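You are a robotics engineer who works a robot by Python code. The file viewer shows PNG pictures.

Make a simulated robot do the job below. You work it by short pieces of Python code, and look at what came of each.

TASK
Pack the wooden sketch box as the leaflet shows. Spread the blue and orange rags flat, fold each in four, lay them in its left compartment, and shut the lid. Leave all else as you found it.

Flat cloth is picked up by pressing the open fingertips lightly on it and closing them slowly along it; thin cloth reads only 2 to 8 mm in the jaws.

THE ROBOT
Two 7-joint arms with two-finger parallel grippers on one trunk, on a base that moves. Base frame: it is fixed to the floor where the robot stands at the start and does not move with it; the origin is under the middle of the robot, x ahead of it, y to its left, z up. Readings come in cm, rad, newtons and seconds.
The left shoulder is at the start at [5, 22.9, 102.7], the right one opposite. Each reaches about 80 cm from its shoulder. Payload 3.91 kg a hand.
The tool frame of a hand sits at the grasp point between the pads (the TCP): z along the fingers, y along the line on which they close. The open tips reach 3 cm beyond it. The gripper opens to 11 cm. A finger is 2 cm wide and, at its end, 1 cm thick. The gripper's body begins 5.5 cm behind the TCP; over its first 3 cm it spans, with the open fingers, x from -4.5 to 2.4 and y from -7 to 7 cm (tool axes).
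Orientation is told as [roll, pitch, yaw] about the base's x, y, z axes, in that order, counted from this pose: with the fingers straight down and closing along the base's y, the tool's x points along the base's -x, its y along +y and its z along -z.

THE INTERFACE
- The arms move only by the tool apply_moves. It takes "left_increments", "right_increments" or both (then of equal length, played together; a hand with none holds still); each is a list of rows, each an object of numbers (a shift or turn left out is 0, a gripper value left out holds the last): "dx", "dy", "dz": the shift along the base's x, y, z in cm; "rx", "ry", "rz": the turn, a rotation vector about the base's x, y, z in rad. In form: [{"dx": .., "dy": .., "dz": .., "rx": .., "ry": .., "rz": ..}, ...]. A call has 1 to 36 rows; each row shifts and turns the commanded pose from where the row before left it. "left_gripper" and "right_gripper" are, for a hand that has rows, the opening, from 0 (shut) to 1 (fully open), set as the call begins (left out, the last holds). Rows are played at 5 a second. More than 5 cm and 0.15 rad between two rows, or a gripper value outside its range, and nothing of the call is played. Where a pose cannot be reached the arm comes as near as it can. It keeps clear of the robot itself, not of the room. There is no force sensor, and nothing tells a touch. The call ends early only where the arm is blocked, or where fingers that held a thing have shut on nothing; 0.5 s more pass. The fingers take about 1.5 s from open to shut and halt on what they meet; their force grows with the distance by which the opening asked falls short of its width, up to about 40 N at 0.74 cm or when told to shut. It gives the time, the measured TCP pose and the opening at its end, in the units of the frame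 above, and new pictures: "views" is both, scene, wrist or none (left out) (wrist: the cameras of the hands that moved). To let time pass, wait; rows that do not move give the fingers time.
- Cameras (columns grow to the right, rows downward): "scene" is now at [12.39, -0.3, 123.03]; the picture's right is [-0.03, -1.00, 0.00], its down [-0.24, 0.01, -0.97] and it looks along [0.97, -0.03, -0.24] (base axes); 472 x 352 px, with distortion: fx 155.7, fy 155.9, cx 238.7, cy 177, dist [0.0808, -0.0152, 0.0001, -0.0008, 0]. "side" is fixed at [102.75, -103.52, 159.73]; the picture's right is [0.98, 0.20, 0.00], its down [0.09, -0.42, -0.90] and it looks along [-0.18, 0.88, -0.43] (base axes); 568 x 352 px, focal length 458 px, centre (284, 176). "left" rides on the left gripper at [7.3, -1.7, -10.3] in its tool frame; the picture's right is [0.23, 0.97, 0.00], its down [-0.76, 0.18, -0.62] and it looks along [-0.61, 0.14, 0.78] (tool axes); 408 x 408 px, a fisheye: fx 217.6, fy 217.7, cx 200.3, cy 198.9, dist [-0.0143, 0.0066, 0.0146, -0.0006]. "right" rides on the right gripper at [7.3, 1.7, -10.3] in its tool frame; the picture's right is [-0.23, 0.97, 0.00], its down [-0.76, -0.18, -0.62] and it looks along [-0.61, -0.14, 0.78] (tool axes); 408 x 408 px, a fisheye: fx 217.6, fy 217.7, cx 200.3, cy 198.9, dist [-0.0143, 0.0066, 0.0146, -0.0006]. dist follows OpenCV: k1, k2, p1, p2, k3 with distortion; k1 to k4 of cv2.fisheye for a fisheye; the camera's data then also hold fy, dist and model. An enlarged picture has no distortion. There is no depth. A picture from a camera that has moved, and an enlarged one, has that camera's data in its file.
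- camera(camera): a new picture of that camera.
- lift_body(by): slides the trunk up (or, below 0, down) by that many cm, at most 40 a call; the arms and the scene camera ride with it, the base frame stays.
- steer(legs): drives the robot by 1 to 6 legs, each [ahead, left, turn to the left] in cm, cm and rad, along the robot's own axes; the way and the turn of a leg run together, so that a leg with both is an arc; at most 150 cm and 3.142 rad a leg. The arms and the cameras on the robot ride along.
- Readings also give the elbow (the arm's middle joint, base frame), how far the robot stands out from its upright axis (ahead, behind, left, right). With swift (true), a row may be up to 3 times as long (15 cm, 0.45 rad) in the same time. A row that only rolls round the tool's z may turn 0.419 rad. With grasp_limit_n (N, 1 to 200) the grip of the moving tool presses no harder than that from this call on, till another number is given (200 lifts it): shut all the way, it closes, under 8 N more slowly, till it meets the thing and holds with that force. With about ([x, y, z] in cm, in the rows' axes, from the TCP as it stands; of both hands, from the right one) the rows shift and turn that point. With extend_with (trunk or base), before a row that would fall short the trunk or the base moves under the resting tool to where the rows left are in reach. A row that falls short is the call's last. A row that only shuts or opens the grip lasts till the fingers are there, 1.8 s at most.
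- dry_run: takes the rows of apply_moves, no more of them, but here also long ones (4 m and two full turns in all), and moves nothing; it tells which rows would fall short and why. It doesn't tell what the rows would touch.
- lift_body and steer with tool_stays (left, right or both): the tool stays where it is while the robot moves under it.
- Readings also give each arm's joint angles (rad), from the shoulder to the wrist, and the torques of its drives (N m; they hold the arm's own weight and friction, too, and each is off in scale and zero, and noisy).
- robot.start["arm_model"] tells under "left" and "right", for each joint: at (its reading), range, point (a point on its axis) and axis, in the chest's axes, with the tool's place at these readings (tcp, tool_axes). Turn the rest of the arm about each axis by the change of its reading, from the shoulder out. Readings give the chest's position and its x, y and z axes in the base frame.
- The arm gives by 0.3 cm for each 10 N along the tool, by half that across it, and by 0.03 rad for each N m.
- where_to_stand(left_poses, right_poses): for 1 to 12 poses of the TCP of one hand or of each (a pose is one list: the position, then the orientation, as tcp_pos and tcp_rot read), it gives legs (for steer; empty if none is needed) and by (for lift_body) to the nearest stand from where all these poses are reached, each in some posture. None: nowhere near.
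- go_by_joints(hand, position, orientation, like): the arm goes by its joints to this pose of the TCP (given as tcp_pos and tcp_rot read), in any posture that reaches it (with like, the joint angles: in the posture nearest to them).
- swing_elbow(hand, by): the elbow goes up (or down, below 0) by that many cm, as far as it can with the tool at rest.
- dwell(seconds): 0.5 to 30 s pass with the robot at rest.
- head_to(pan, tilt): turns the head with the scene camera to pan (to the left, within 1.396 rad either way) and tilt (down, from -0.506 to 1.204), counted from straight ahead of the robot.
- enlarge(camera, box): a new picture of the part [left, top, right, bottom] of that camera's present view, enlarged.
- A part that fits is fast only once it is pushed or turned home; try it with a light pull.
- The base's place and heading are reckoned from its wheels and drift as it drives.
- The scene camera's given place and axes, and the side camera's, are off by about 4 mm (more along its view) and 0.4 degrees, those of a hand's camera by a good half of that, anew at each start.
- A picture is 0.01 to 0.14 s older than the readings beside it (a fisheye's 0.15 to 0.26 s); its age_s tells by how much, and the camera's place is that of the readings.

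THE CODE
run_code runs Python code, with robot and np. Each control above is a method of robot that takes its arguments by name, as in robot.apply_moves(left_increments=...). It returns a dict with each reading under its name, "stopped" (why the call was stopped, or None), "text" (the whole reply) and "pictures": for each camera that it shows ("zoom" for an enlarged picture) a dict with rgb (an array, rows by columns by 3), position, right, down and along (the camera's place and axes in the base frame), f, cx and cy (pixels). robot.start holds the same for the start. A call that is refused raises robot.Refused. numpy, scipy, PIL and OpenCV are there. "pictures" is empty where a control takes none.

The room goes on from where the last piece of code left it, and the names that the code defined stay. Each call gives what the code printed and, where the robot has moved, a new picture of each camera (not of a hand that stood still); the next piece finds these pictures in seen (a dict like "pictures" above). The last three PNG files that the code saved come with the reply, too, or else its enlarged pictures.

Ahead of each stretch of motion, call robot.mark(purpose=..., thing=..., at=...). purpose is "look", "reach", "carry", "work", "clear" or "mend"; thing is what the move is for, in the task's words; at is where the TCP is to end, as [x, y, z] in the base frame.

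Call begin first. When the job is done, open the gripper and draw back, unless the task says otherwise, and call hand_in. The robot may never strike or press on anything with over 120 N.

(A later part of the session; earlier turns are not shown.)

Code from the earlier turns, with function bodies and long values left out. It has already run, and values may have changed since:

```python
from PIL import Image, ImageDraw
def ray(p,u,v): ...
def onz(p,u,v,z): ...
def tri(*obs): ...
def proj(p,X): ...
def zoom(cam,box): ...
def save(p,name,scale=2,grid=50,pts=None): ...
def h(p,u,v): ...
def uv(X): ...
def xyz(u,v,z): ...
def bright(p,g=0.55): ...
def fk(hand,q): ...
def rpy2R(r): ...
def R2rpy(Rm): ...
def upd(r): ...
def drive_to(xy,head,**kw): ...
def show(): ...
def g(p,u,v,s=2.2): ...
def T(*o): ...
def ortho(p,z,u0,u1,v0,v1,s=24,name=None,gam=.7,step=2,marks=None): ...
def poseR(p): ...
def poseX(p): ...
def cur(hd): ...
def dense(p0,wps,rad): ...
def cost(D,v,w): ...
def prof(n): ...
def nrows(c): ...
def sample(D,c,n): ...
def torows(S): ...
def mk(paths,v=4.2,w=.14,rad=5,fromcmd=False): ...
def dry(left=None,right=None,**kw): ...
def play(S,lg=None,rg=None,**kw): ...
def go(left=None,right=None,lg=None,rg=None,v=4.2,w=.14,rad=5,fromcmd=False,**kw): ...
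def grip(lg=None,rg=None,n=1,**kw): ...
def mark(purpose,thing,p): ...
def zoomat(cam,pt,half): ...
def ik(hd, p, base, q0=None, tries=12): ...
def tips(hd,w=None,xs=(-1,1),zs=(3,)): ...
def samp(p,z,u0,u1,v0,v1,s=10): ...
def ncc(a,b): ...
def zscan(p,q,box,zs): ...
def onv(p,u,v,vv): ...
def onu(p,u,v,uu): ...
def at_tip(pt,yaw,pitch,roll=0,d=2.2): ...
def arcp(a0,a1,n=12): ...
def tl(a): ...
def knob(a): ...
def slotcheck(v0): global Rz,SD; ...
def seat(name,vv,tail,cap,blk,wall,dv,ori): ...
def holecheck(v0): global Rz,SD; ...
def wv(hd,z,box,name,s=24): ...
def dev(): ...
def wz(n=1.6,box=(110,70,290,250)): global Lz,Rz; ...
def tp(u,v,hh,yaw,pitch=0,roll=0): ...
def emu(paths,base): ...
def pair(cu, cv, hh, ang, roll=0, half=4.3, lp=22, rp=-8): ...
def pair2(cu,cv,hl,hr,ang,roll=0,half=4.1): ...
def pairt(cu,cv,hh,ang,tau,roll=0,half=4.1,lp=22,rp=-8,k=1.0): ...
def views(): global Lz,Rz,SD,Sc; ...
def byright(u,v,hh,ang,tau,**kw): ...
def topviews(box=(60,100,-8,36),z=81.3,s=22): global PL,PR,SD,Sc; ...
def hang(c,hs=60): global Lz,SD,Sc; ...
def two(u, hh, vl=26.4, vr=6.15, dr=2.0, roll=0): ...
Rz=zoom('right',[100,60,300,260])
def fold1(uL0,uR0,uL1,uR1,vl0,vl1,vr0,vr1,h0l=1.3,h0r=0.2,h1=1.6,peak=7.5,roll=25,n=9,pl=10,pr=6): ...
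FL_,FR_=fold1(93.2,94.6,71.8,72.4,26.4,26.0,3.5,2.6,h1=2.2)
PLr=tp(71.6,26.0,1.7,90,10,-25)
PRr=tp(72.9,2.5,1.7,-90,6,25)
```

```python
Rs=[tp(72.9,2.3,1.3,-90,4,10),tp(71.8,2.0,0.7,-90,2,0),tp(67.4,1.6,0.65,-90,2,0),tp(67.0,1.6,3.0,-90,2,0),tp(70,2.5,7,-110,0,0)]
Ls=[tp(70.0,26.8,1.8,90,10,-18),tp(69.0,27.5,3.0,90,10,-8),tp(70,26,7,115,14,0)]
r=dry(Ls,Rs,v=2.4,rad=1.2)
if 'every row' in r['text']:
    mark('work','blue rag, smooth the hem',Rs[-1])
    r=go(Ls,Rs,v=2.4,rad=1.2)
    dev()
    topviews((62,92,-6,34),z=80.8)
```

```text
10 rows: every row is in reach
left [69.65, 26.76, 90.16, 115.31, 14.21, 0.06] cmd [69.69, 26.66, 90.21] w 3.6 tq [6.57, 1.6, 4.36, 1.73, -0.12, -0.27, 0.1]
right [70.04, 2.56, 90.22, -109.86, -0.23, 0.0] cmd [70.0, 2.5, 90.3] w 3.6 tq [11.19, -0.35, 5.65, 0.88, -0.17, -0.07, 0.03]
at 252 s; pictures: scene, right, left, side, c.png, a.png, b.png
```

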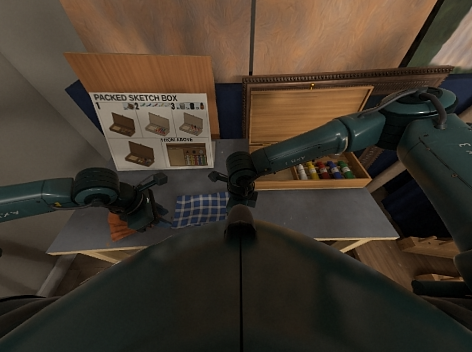

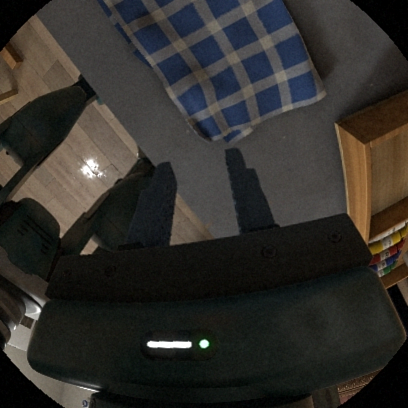

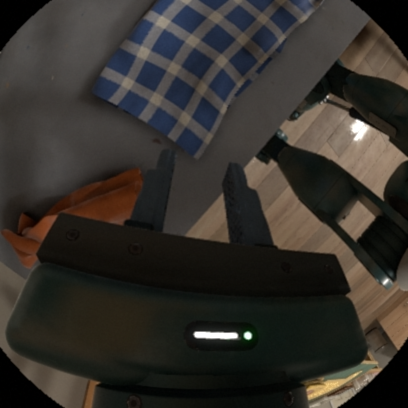

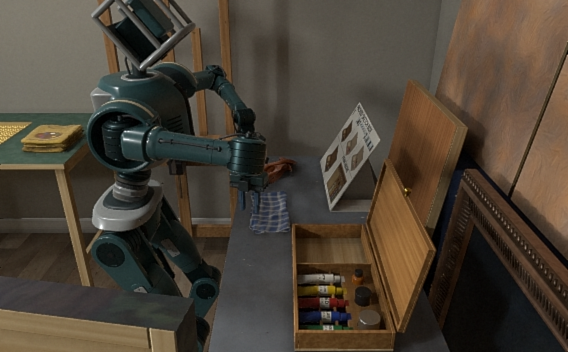

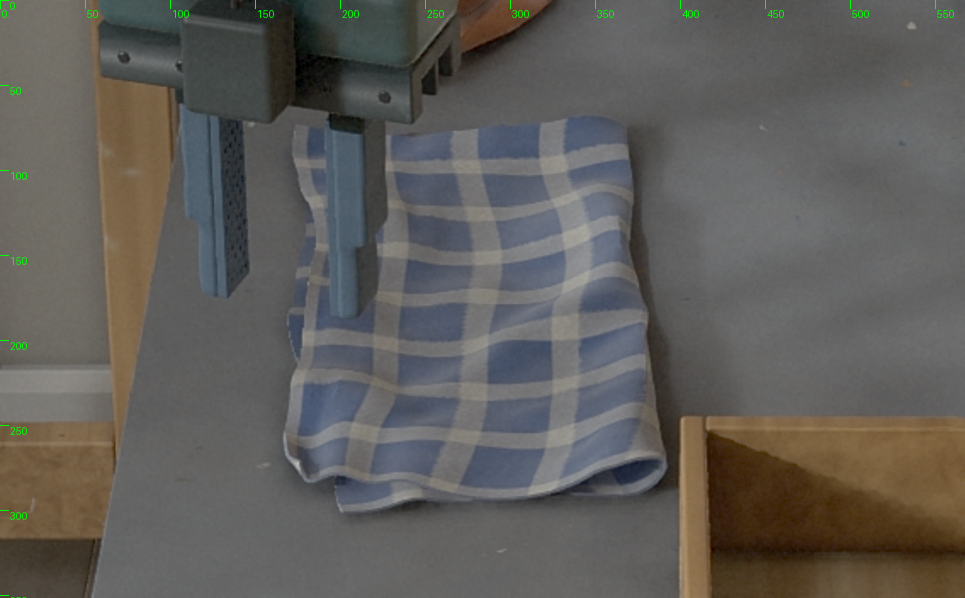

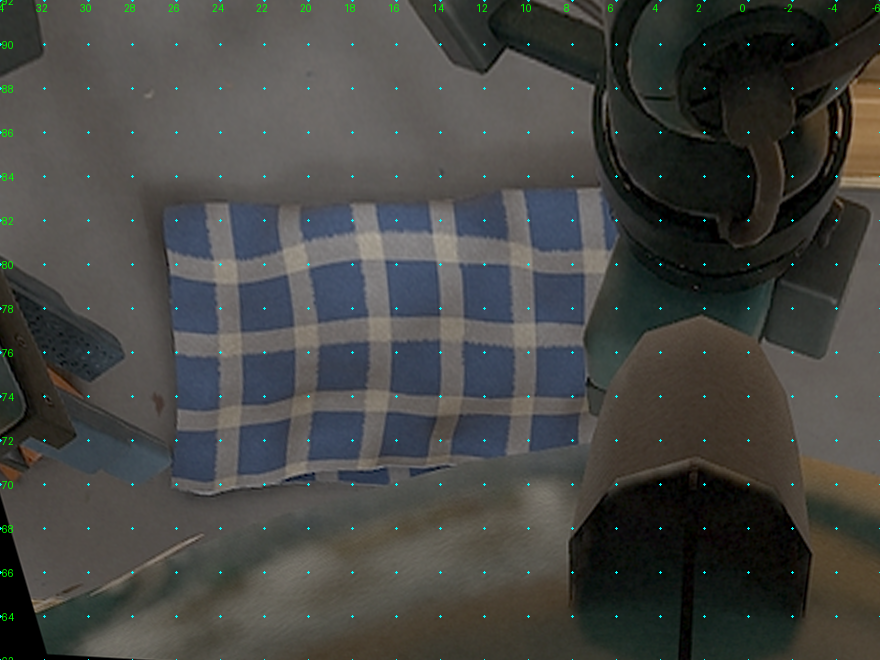

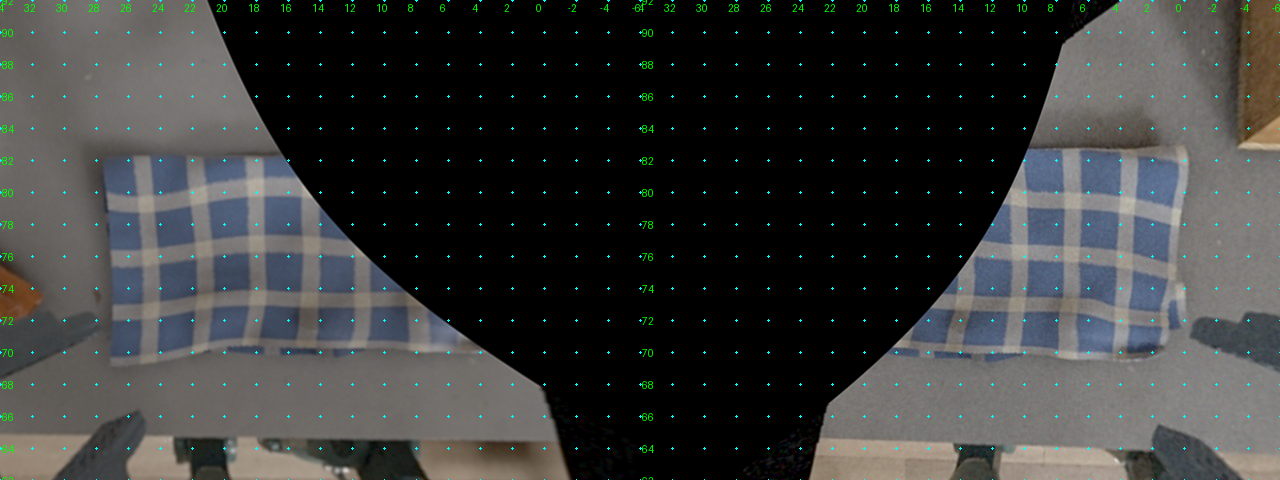

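```python
hl,hr=0.05,-0.1
Lp=[tp(70.5,24,7,165,22),tp(72.2,14.1,5,180,22),tp(72.2,14.1,hl,180,22)]
Rp=[tp(79,6,7,-155,-8),tp(80.3,13.6,5,-180,-8),tp(80.3,13.6,hr,-180,-8)]
r=dry(Lp,Rp,v=3.4,rad=3)
if 'every row' in r['text']:
    mark('reach','blue rag, middle of the strip',Lp[-1])
    r=go(Lp,Rp,lg=6.6,rg=6.6,v=3.4,rad=3)
    dev()
    SD=zoomat('side',(74.5,14,82),36); save(bright(SD,.6),'c.png',1.7)
    Lz=zoom('left',[80,10,320,250]); Rz=zoom('right',[80,10,320,250])
    im=np.hstack([bright(Lz,.5)['rgb'],bright(Rz,.5)['rgb']]); Image.fromarray(im).resize((1300,650),Image.BICUBIC).save('b.png')
```

```text
12 rows: every row is in reach
left [71.08, 14.05, 83.44, 179.83, 22.23, -0.06] cmd [71.08, 14.1, 83.13] w 6.6 tq [7.03, 0.42, 2.32, 2.36, -0.14, -0.31, 0.15]
right [80.65, 13.64, 83.44, -179.88, -7.91, 0.0] cmd [80.72, 13.6, 83.17] w 6.6 tq [11.68, -0.9, 3.46, 0.32, -0.16, -0.17, 0.01]
at 254 s; pictures: scene, right, left, side, c.png, b.png
```

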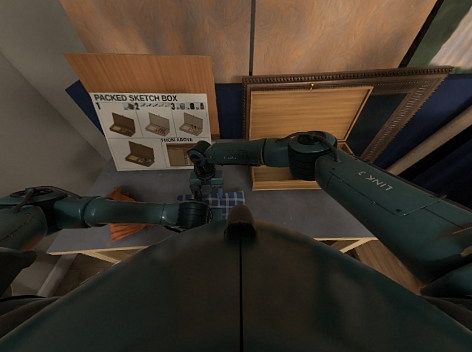

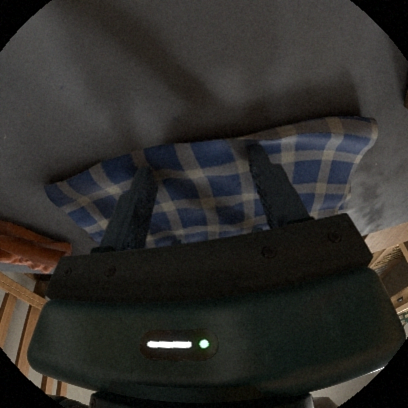

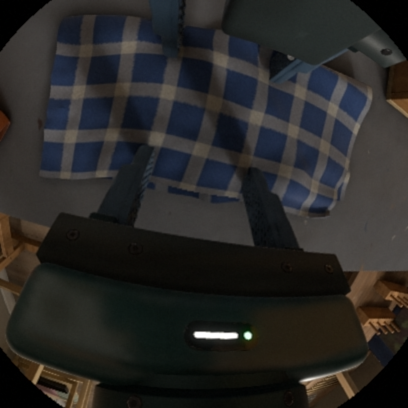

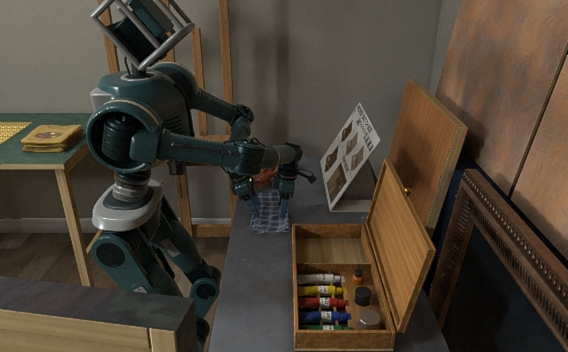

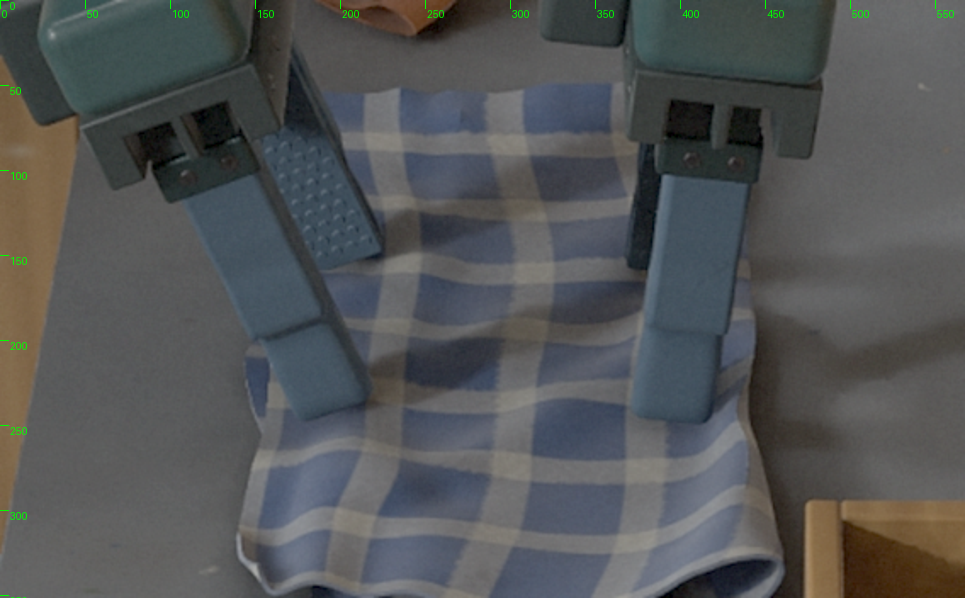

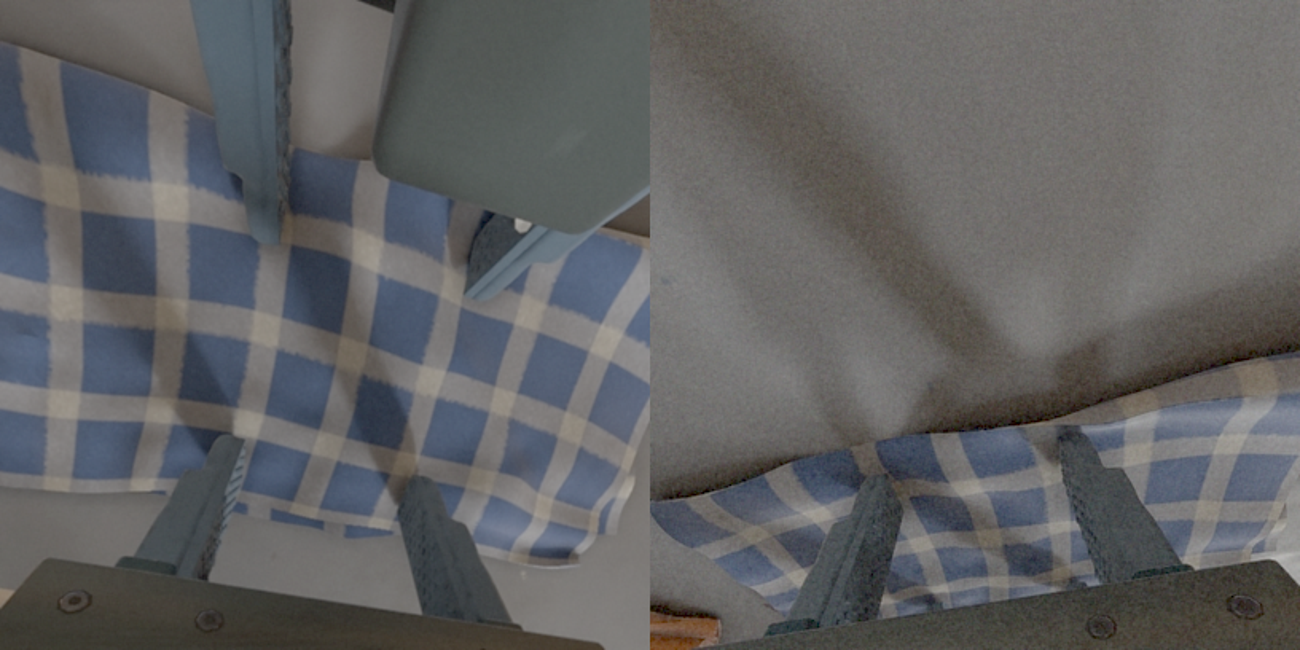

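```python
mark('work','blue rag, pinch the middle',Lp[-1])
grip(lg=0,rg=0,grasp_limit_n=7.5)
dev()
def pv():
    global SD,Lz,Rz
    c=(cur('left')[:3]+cur('right')[:3])/2-[1.2,0,3]
    SD=zoomat('side',c,36); save(bright(SD,.6),'c.png',1.7)
    Lz=zoom('left',[80,10,320,250]); Rz=zoom('right',[80,10,320,250])
    im=np.hstack([bright(Lz,.5)['rgb'],bright(Rz,.5)['rgb']]); Image.fromarray(im).resize((1300,650),Image.BICUBIC).save('b.png')
pv()
```

```text
widths 0.82 1.27
left [71.12, 14.03, 83.46, 180.06, 22.29, -0.17] cmd [71.08, 14.1, 83.13] w 0.82 tq [5.83, 0.69, 2.04, 2.54, -0.11, -0.33, 0.14]
right [80.66, 13.66, 83.45, -180.11, -8.02, -0.17] cmd [80.72, 13.6, 83.17] w 1.27 tq [11.08, -0.79, 3.39, 0.2, -0.09, 0.13, -0.01]
at 259 s; pictures: scene, right, left, side, c.png, b.png
```

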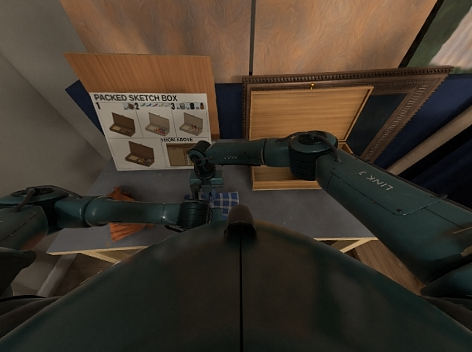

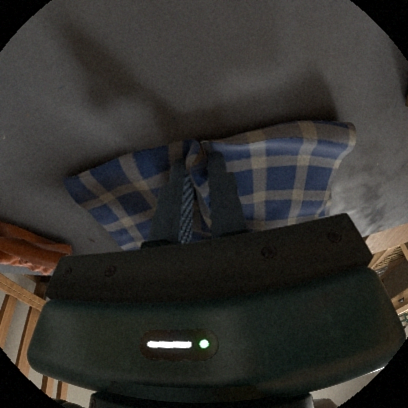

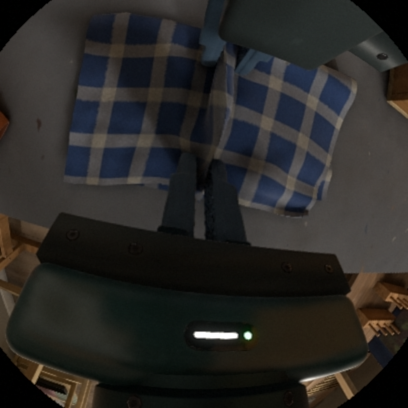

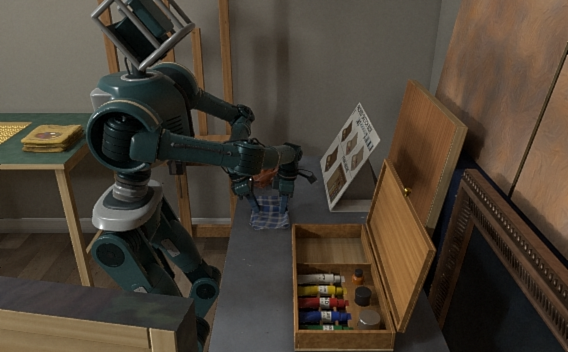

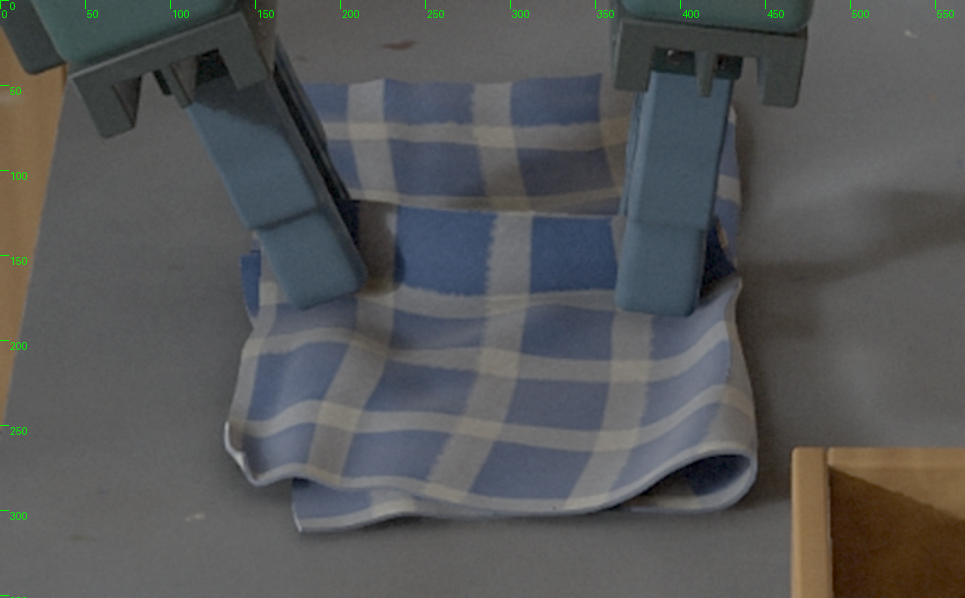

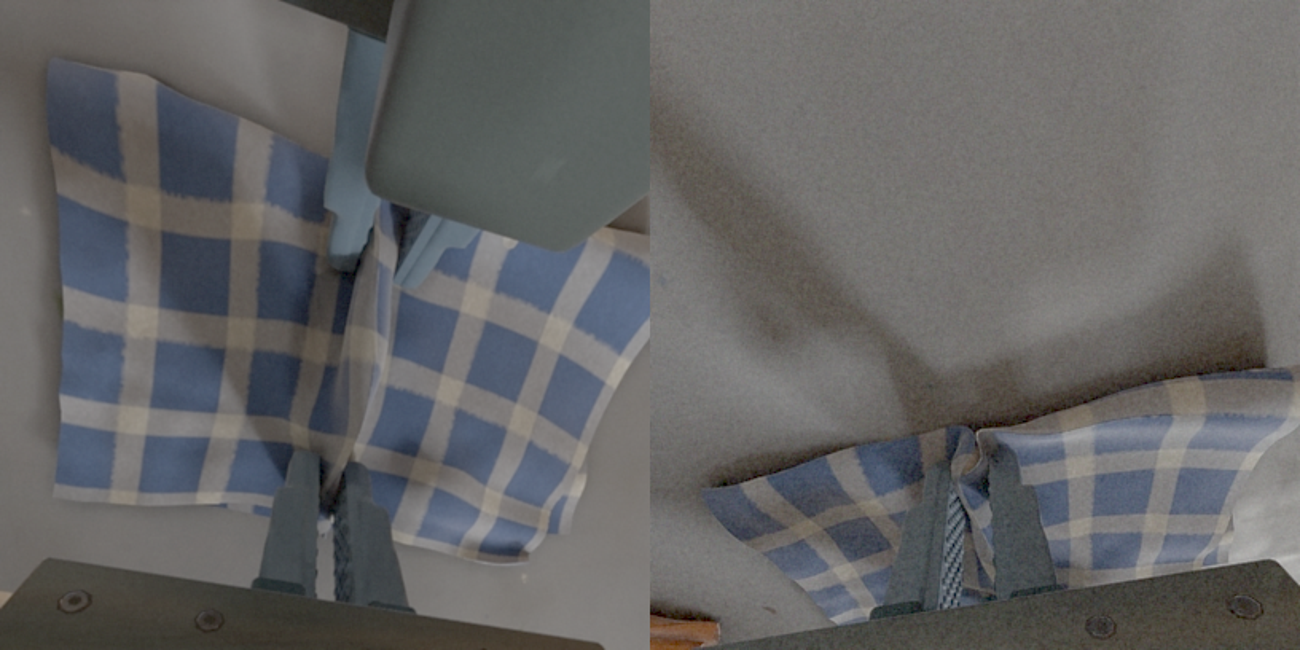

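```python
grip(lg=0,rg=0,grasp_limit_n=200)
def pq(cu,cv,hh,ang=0,roll=0,half=4.05,dv=0.25):
    l,r=pair(cu,cv,hh,ang,roll,half=half)
    l=list(l); r=list(r); l[1]+=dv; r[1]-=dv
    return l,r
l,r_=pq(76.25,13.85,4.0)
mark('work','blue rag, second fold',l)
r=go([l],[r_],v=1.6)
dev(); pv()
```

```text
widths 0.82 1.0
left [71.11, 14.1, 86.88, 179.83, 21.49, 0.29] cmd [71.08, 14.1, 87.08] w 0.42 tq [7.84, -0.1, 3.27, 3.43, -0.12, -0.1, 0.1]
right [80.73, 13.54, 87.0, -179.71, -8.08, 0.0] cmd [80.72, 13.6, 87.27] w 0.4 tq [14.38, -0.29, 5.21, -0.12, -0.43, -0.14, 0.04]
at 261 s; pictures: scene, right, left, side, c.png, b.png
```

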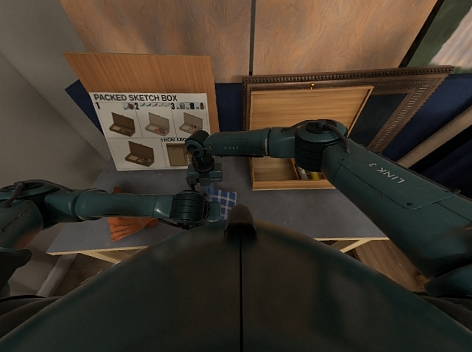

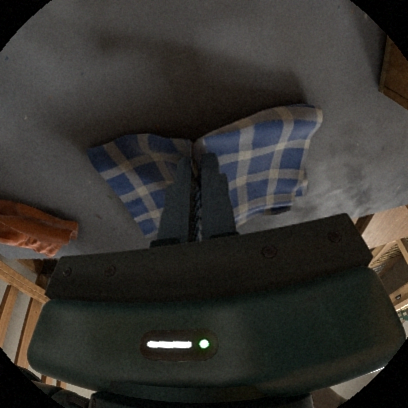

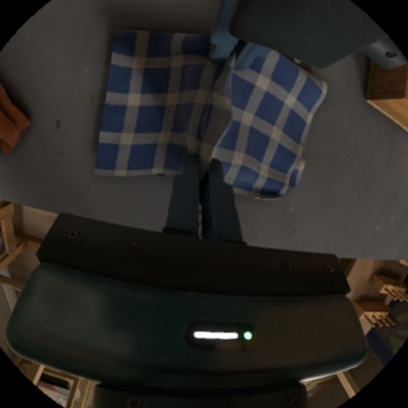

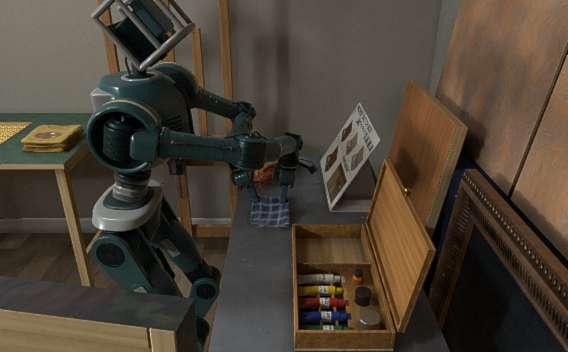

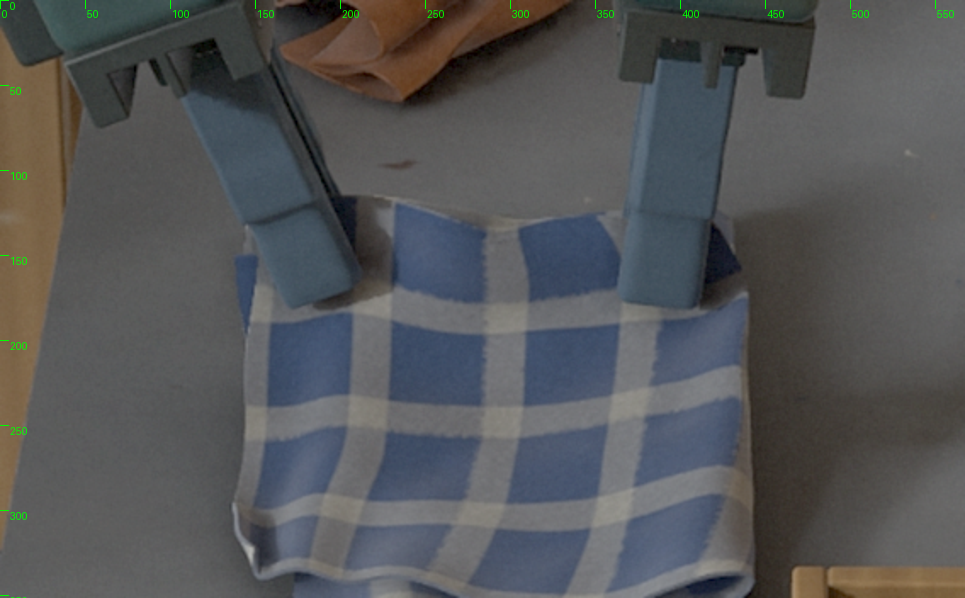

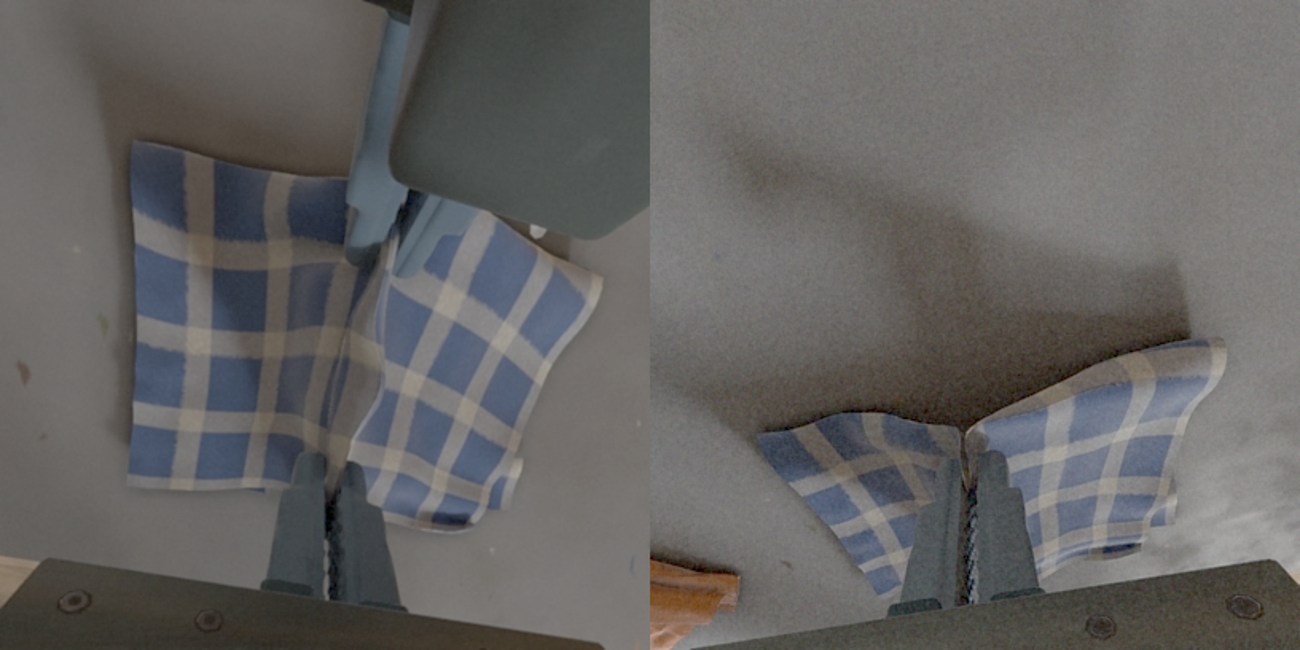

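```python
W=[pq(76.5,14.5,10,0),pq(79,14.5,17.5,-12),pq(85,3,20,-55),pq(93,-11,19.5,-85,-12),pq(98,-13.0,17.5,-90,-16)]
L=[w[0] for w in W]; R=[w[1] for w in W]
r=dry(L,R,v=2.8,w=.11,rad=4)
if 'every row' in r['text']:
    mark('carry','blue rag to the left compartment',R[-1])
    r=go(L,R,v=2.8,w=.11,rad=4)
    dev()
    SD=zoomat('side',(95,-13,91),70); save(bright(SD,.6),'c.png',1.7)
    Sc=zoomat('scene',(96,-13,88),45); save(bright(Sc,.6),'a.png',1.8)
    Lz=zoom('left',[60,10,340,290]); Rz=zoom('right',[60,10,340,290])
    im=np.hstack([bright(Lz,.5)['rgb'],bright(Rz,.5)['rgb']]); Image.fromarray(im).resize((1300,650),Image.BICUBIC).save('b.png')
```

```text
21 rows: every row is in reach
left [97.19, -7.64, 100.44, 89.93, 22.29, -16.04] cmd [97.17, -7.62, 100.47] w 0.42 tq [15.11, 0.22, 4.53, 0.93, -0.55, -0.09, 0.08]
right [97.21, -17.63, 100.64, -270.07, -8.31, -15.81] cmd [97.17, -17.7, 100.66] w 0.4 tq [14.82, 1.67, 5.62, -1.01, -0.64, -0.2, 0.06]
at 266 s; pictures: scene, right, left, side, c.png, a.png, b.png
```

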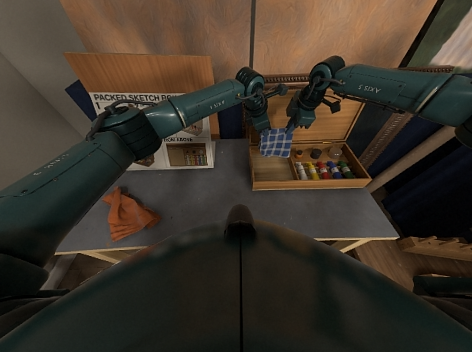

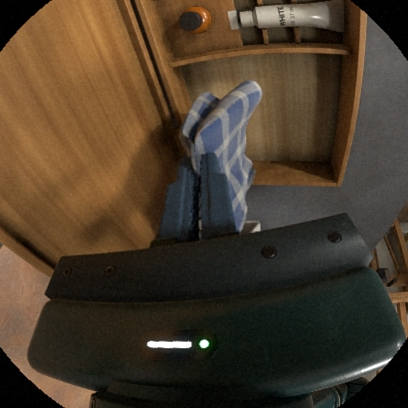

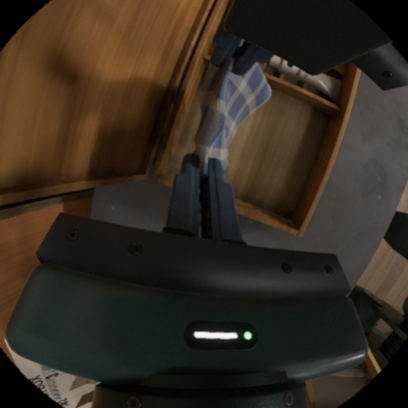

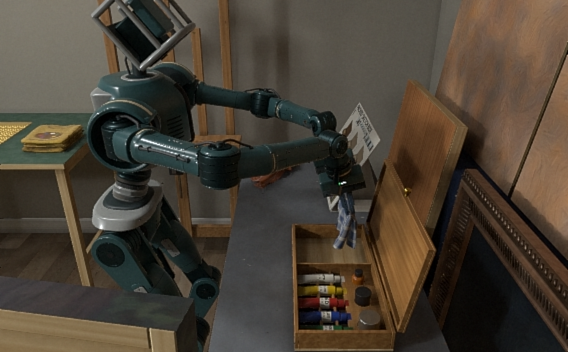

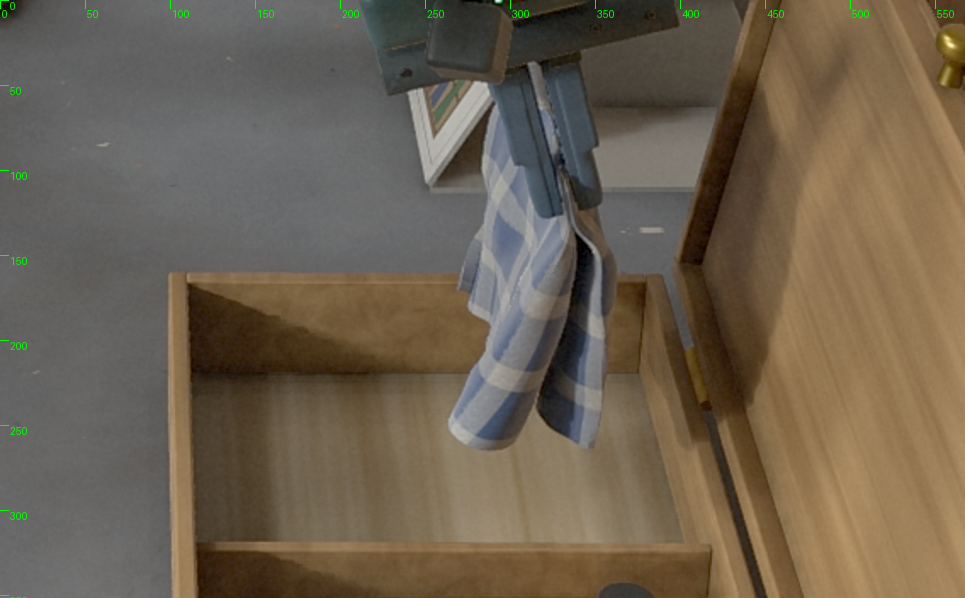

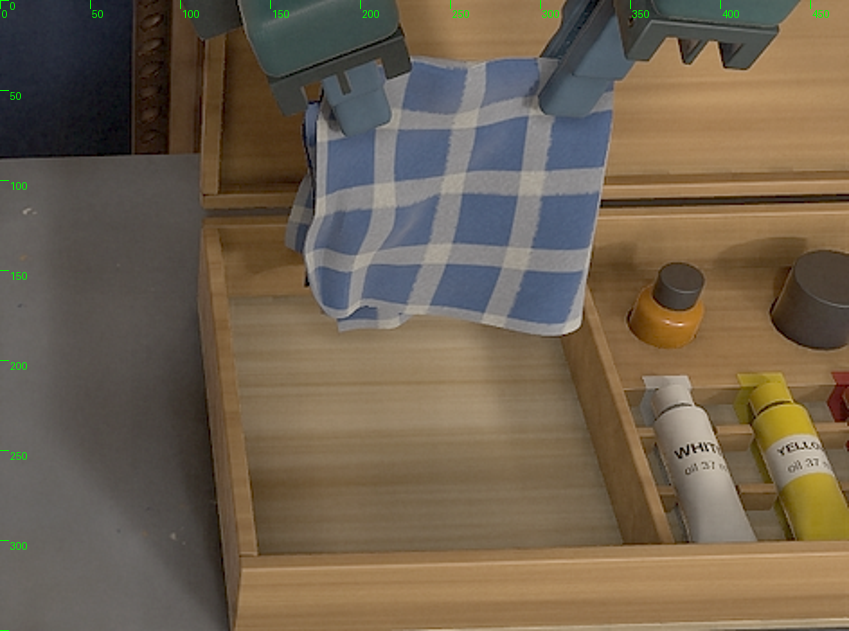

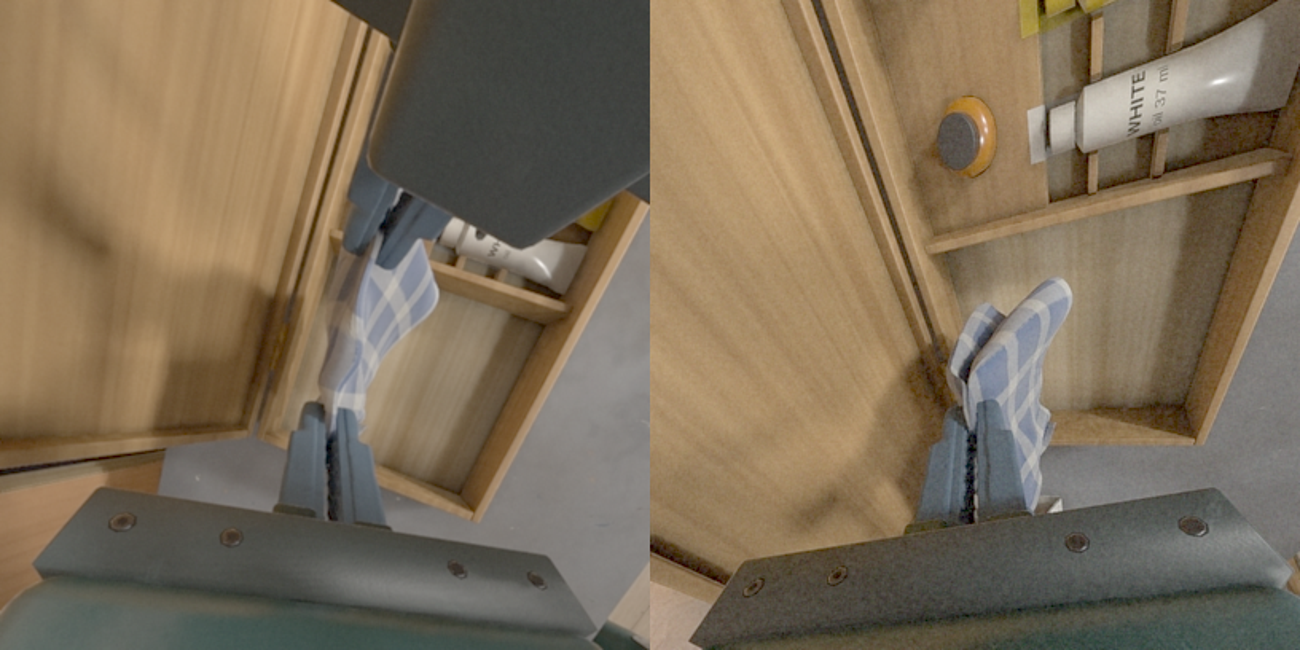

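```python
for nm,(x,y,u) in dict(botR=(580,333,95.5),topR=(612,85,98.5),botL=(287,245,99),botL2=(338,330,95.5),topL=(303,105,98.5)).items():
    print(nm,uv(onu(*g(Sc,x,y,1.8),u)) )
for nm,(x,y,z) in dict(BL=(228,295,81.2),FLtop=(252,553,85.8),BLtop=(217,228,85.8),divB=(562,335,81.2),divF=(625,545,81.2)).items():
    print(nm,uv(onz(*g(Sc,x,y,1.8),z)))
for rolls in [(-35,-32,-26,-20,-18),(-28,-26,-22,-18,-15),(-22,-20,-18,-15,-14)]:
    W=[pq(101.3,-13,13.5,-90,rolls[0]),pq(100.3,-13,10.3,-90,rolls[1]),pq(95.5,-13,9.3,-90,rolls[2]),pq(92,-13,6.5,-90,rolls[3]),pq(90.2,-13,2.8,-90,rolls[4])]
    r=dry([w[0] for w in W],[w[1] for w in W],v=2,rad=2)
```

```text
botR [ 89.32 -39.31  86.84]
topR [ 92.4  -39.22  97.98]
botL [ 95.46 -27.14  89.66]
botL2 [ 91.62 -28.39  87.65]
topL [ 95.   -26.86  97.54]
BL [104.9   -5.41  81.2 ]
FLtop [84.67 -3.89 85.8 ]
BLtop [104.83  -4.56  85.8 ]
divB [101.01 -22.01  81.2 ]
divF [ 87.6  -21.51  81.2 ]
12 rows: every row is in reach
12 rows: every row is in reach
13 rows: every row is in reach
at 267 s; pictures: scene, side
```

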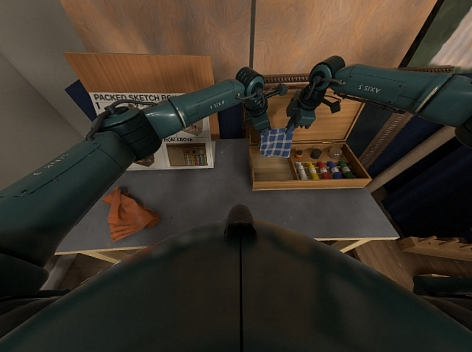

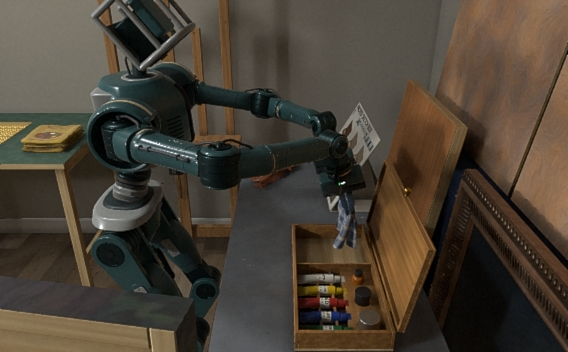

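```python
W=[pq(102.6,-13.1,13.5,-90,-32),pq(102.6,-13.1,11.0,-90,-33),pq(98,-13.1,10.6,-90,-31),pq(95.3,-13.1,9.9,-90,-28)]
L=[w[0] for w in W]; R=[w[1] for w in W]
r=dry(L,R,v=1.8,w=.1,rad=1.5)
def boxv():
    global SD,Sc,Lz,Rz
    SD=zoomat('side',(94,-13,87),60); save(bright(SD,.6),'c.png',1.7)
    Sc=zoomat('scene',(95,-13,85),40); save(bright(Sc,.6),'a.png',1.8)
    Lz=zoom('left',[60,10,340,290]); Rz=zoom('right',[60,10,340,290])
    im=np.hstack([bright(Lz,.5)['rgb'],bright(Rz,.5)['rgb']]); Image.fromarray(im).resize((1300,650),Image.BICUBIC).save('b.png')
if 'every row' in r['text']:
    mark('carry','blue rag into the left compartment',R[-1])
    r=go(L,R,v=1.8,w=.1,rad=1.5)
    dev(); boxv()
```

```text
10 rows: every row is in reach
left [93.78, -7.78, 92.55, 90.04, 21.94, -28.19] cmd [93.89, -7.81, 92.66] w 0.42 tq [13.68, -0.67, 5.14, 0.24, -0.65, 0.01, 0.05]
right [93.85, -17.68, 92.8, -269.79, -7.73, -28.42] cmd [93.89, -17.77, 92.82] w 0.4 tq [13.66, 2.22, 6.01, -1.23, -0.57, 0.18, 0.01]
at 270 s; pictures: scene, right, left, side, c.png, a.png, b.png
```

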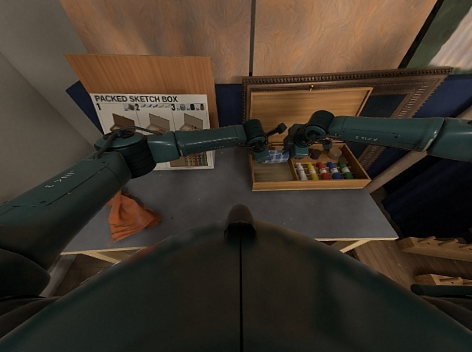

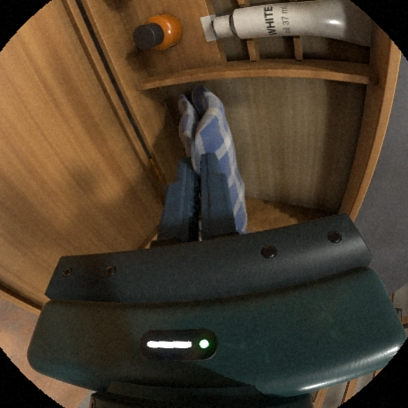

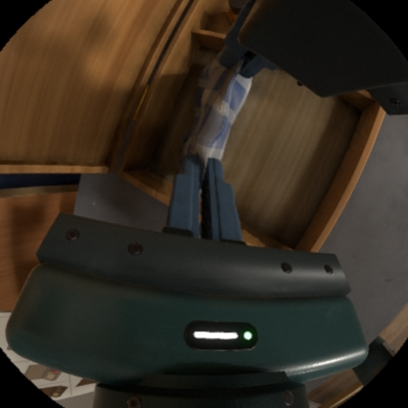

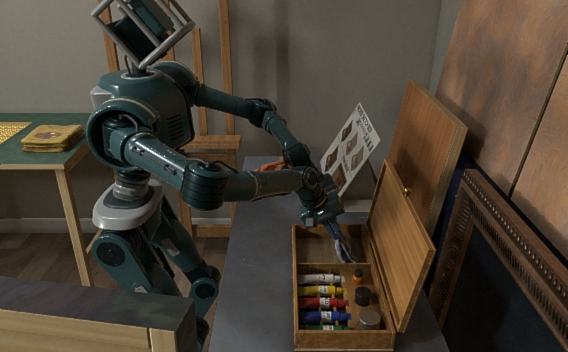

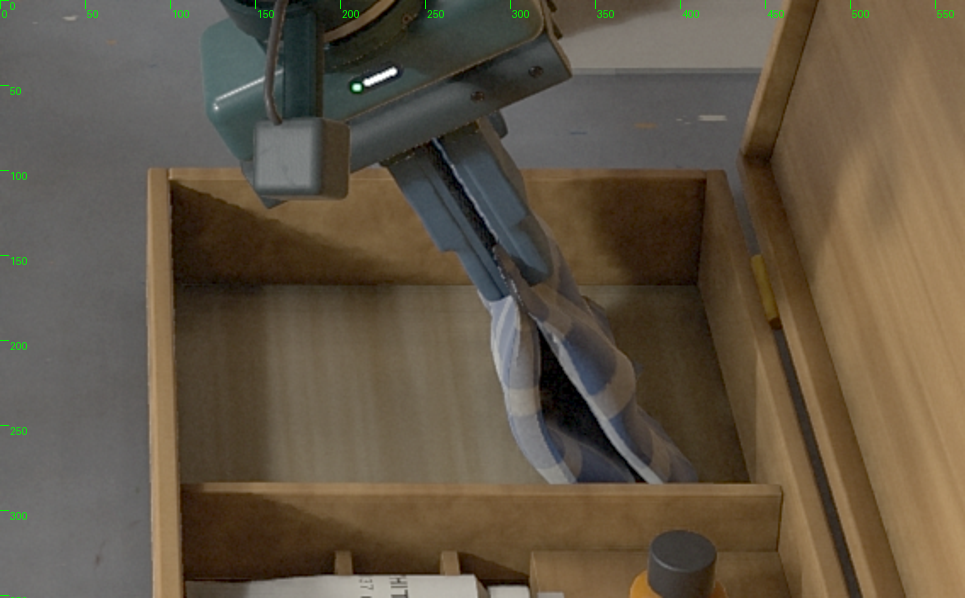

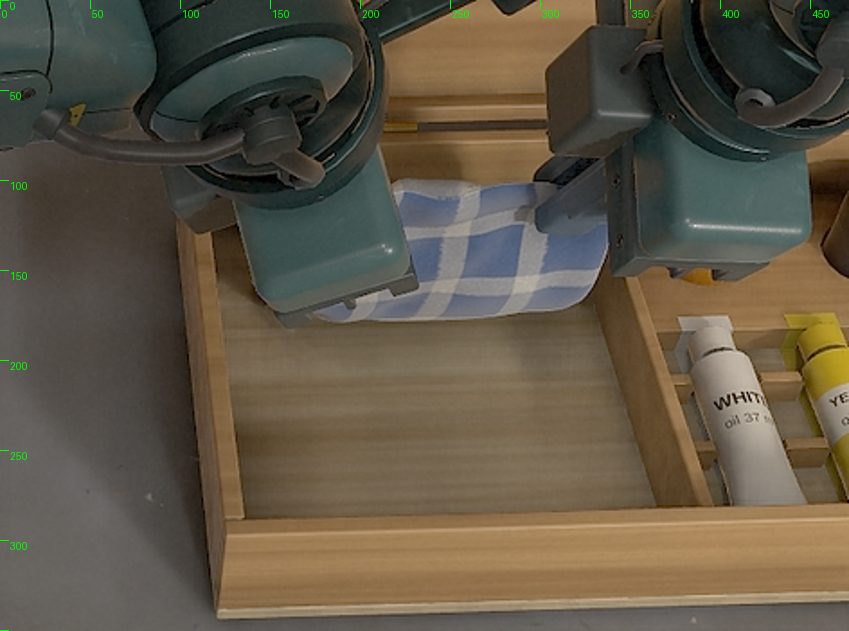

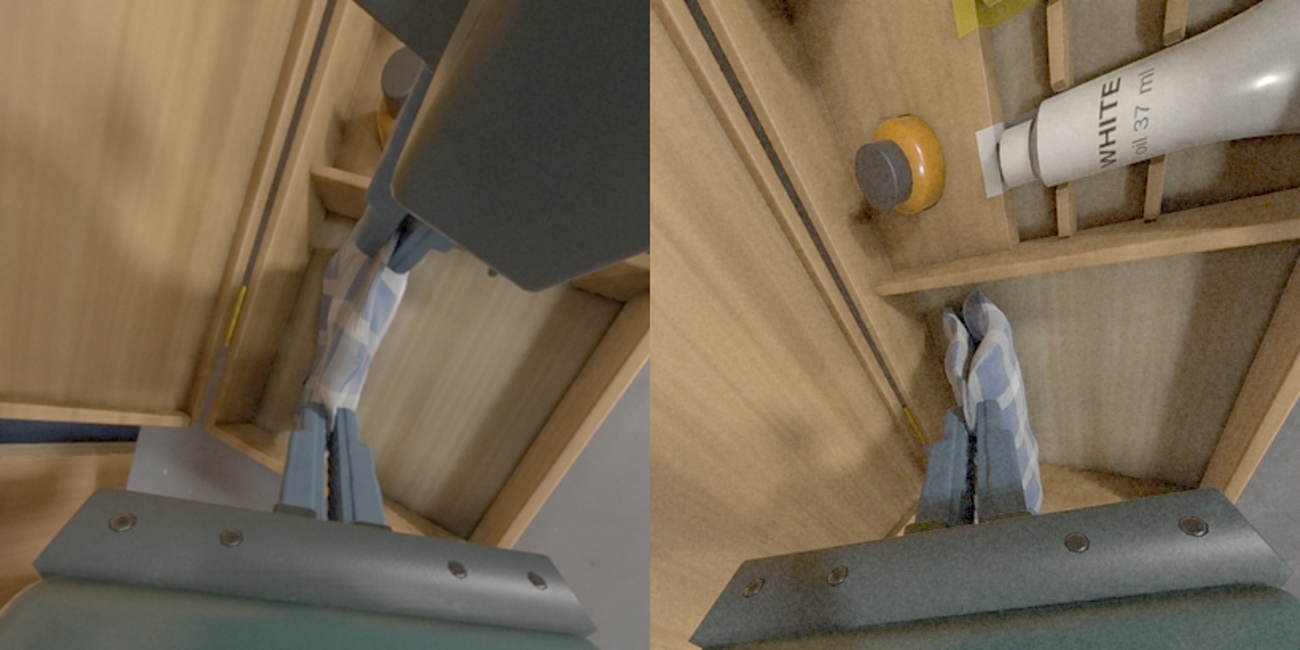

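```python
W=[pq(92.6,-13.1,7.0,-90,-25),pq(90.7,-13.1,3.6,-90,-22)]
L=[w[0] for w in W]; R=[w[1] for w in W]
r=dry(L,R,v=1.8,w=.1,rad=1.5)
if 'every row' in r['text']:
    mark('carry','blue rag into the left compartment',R[-1])
    r=go(L,R,v=1.8,w=.1,rad=1.5)
    dev()
    mark('clear','blue rag',R[-1])
    grip(lg=4.6,rg=4.6)
    dev(); boxv()
```

```text
6 rows: every row is in reach
left [89.6, -7.8, 86.55, 90.1, 22.06, -21.89] cmd [89.58, -7.76, 86.48] w 0.42 tq [12.95, -0.47, 4.98, 0.5, -0.53, 0.2, 0.04]
right [89.55, -17.88, 86.65, -269.9, -8.08, -21.89] cmd [89.58, -17.79, 86.65] w 0.4 tq [12.68, 2.77, 5.29, -0.65, -0.61, 0.26, 0.01]
widths 4.6 4.6
left [89.65, -7.74, 86.51, 90.21, 21.89, -21.94] cmd [89.58, -7.76, 86.48] w 4.6 tq [13.61, -2.59, 5.51, 1.45, -0.47, -0.52, 0.08]
right [89.62, -18.02, 86.62, -270.36, -8.19, -21.6] cmd [89.58, -17.79, 86.65] w 4.6 tq [12.99, 0.73, 6.01, 0.56, -0.24, -0.3, -0.04]
at 272 s; pictures: scene, right, left, side, c.png, a.png, b.png
```

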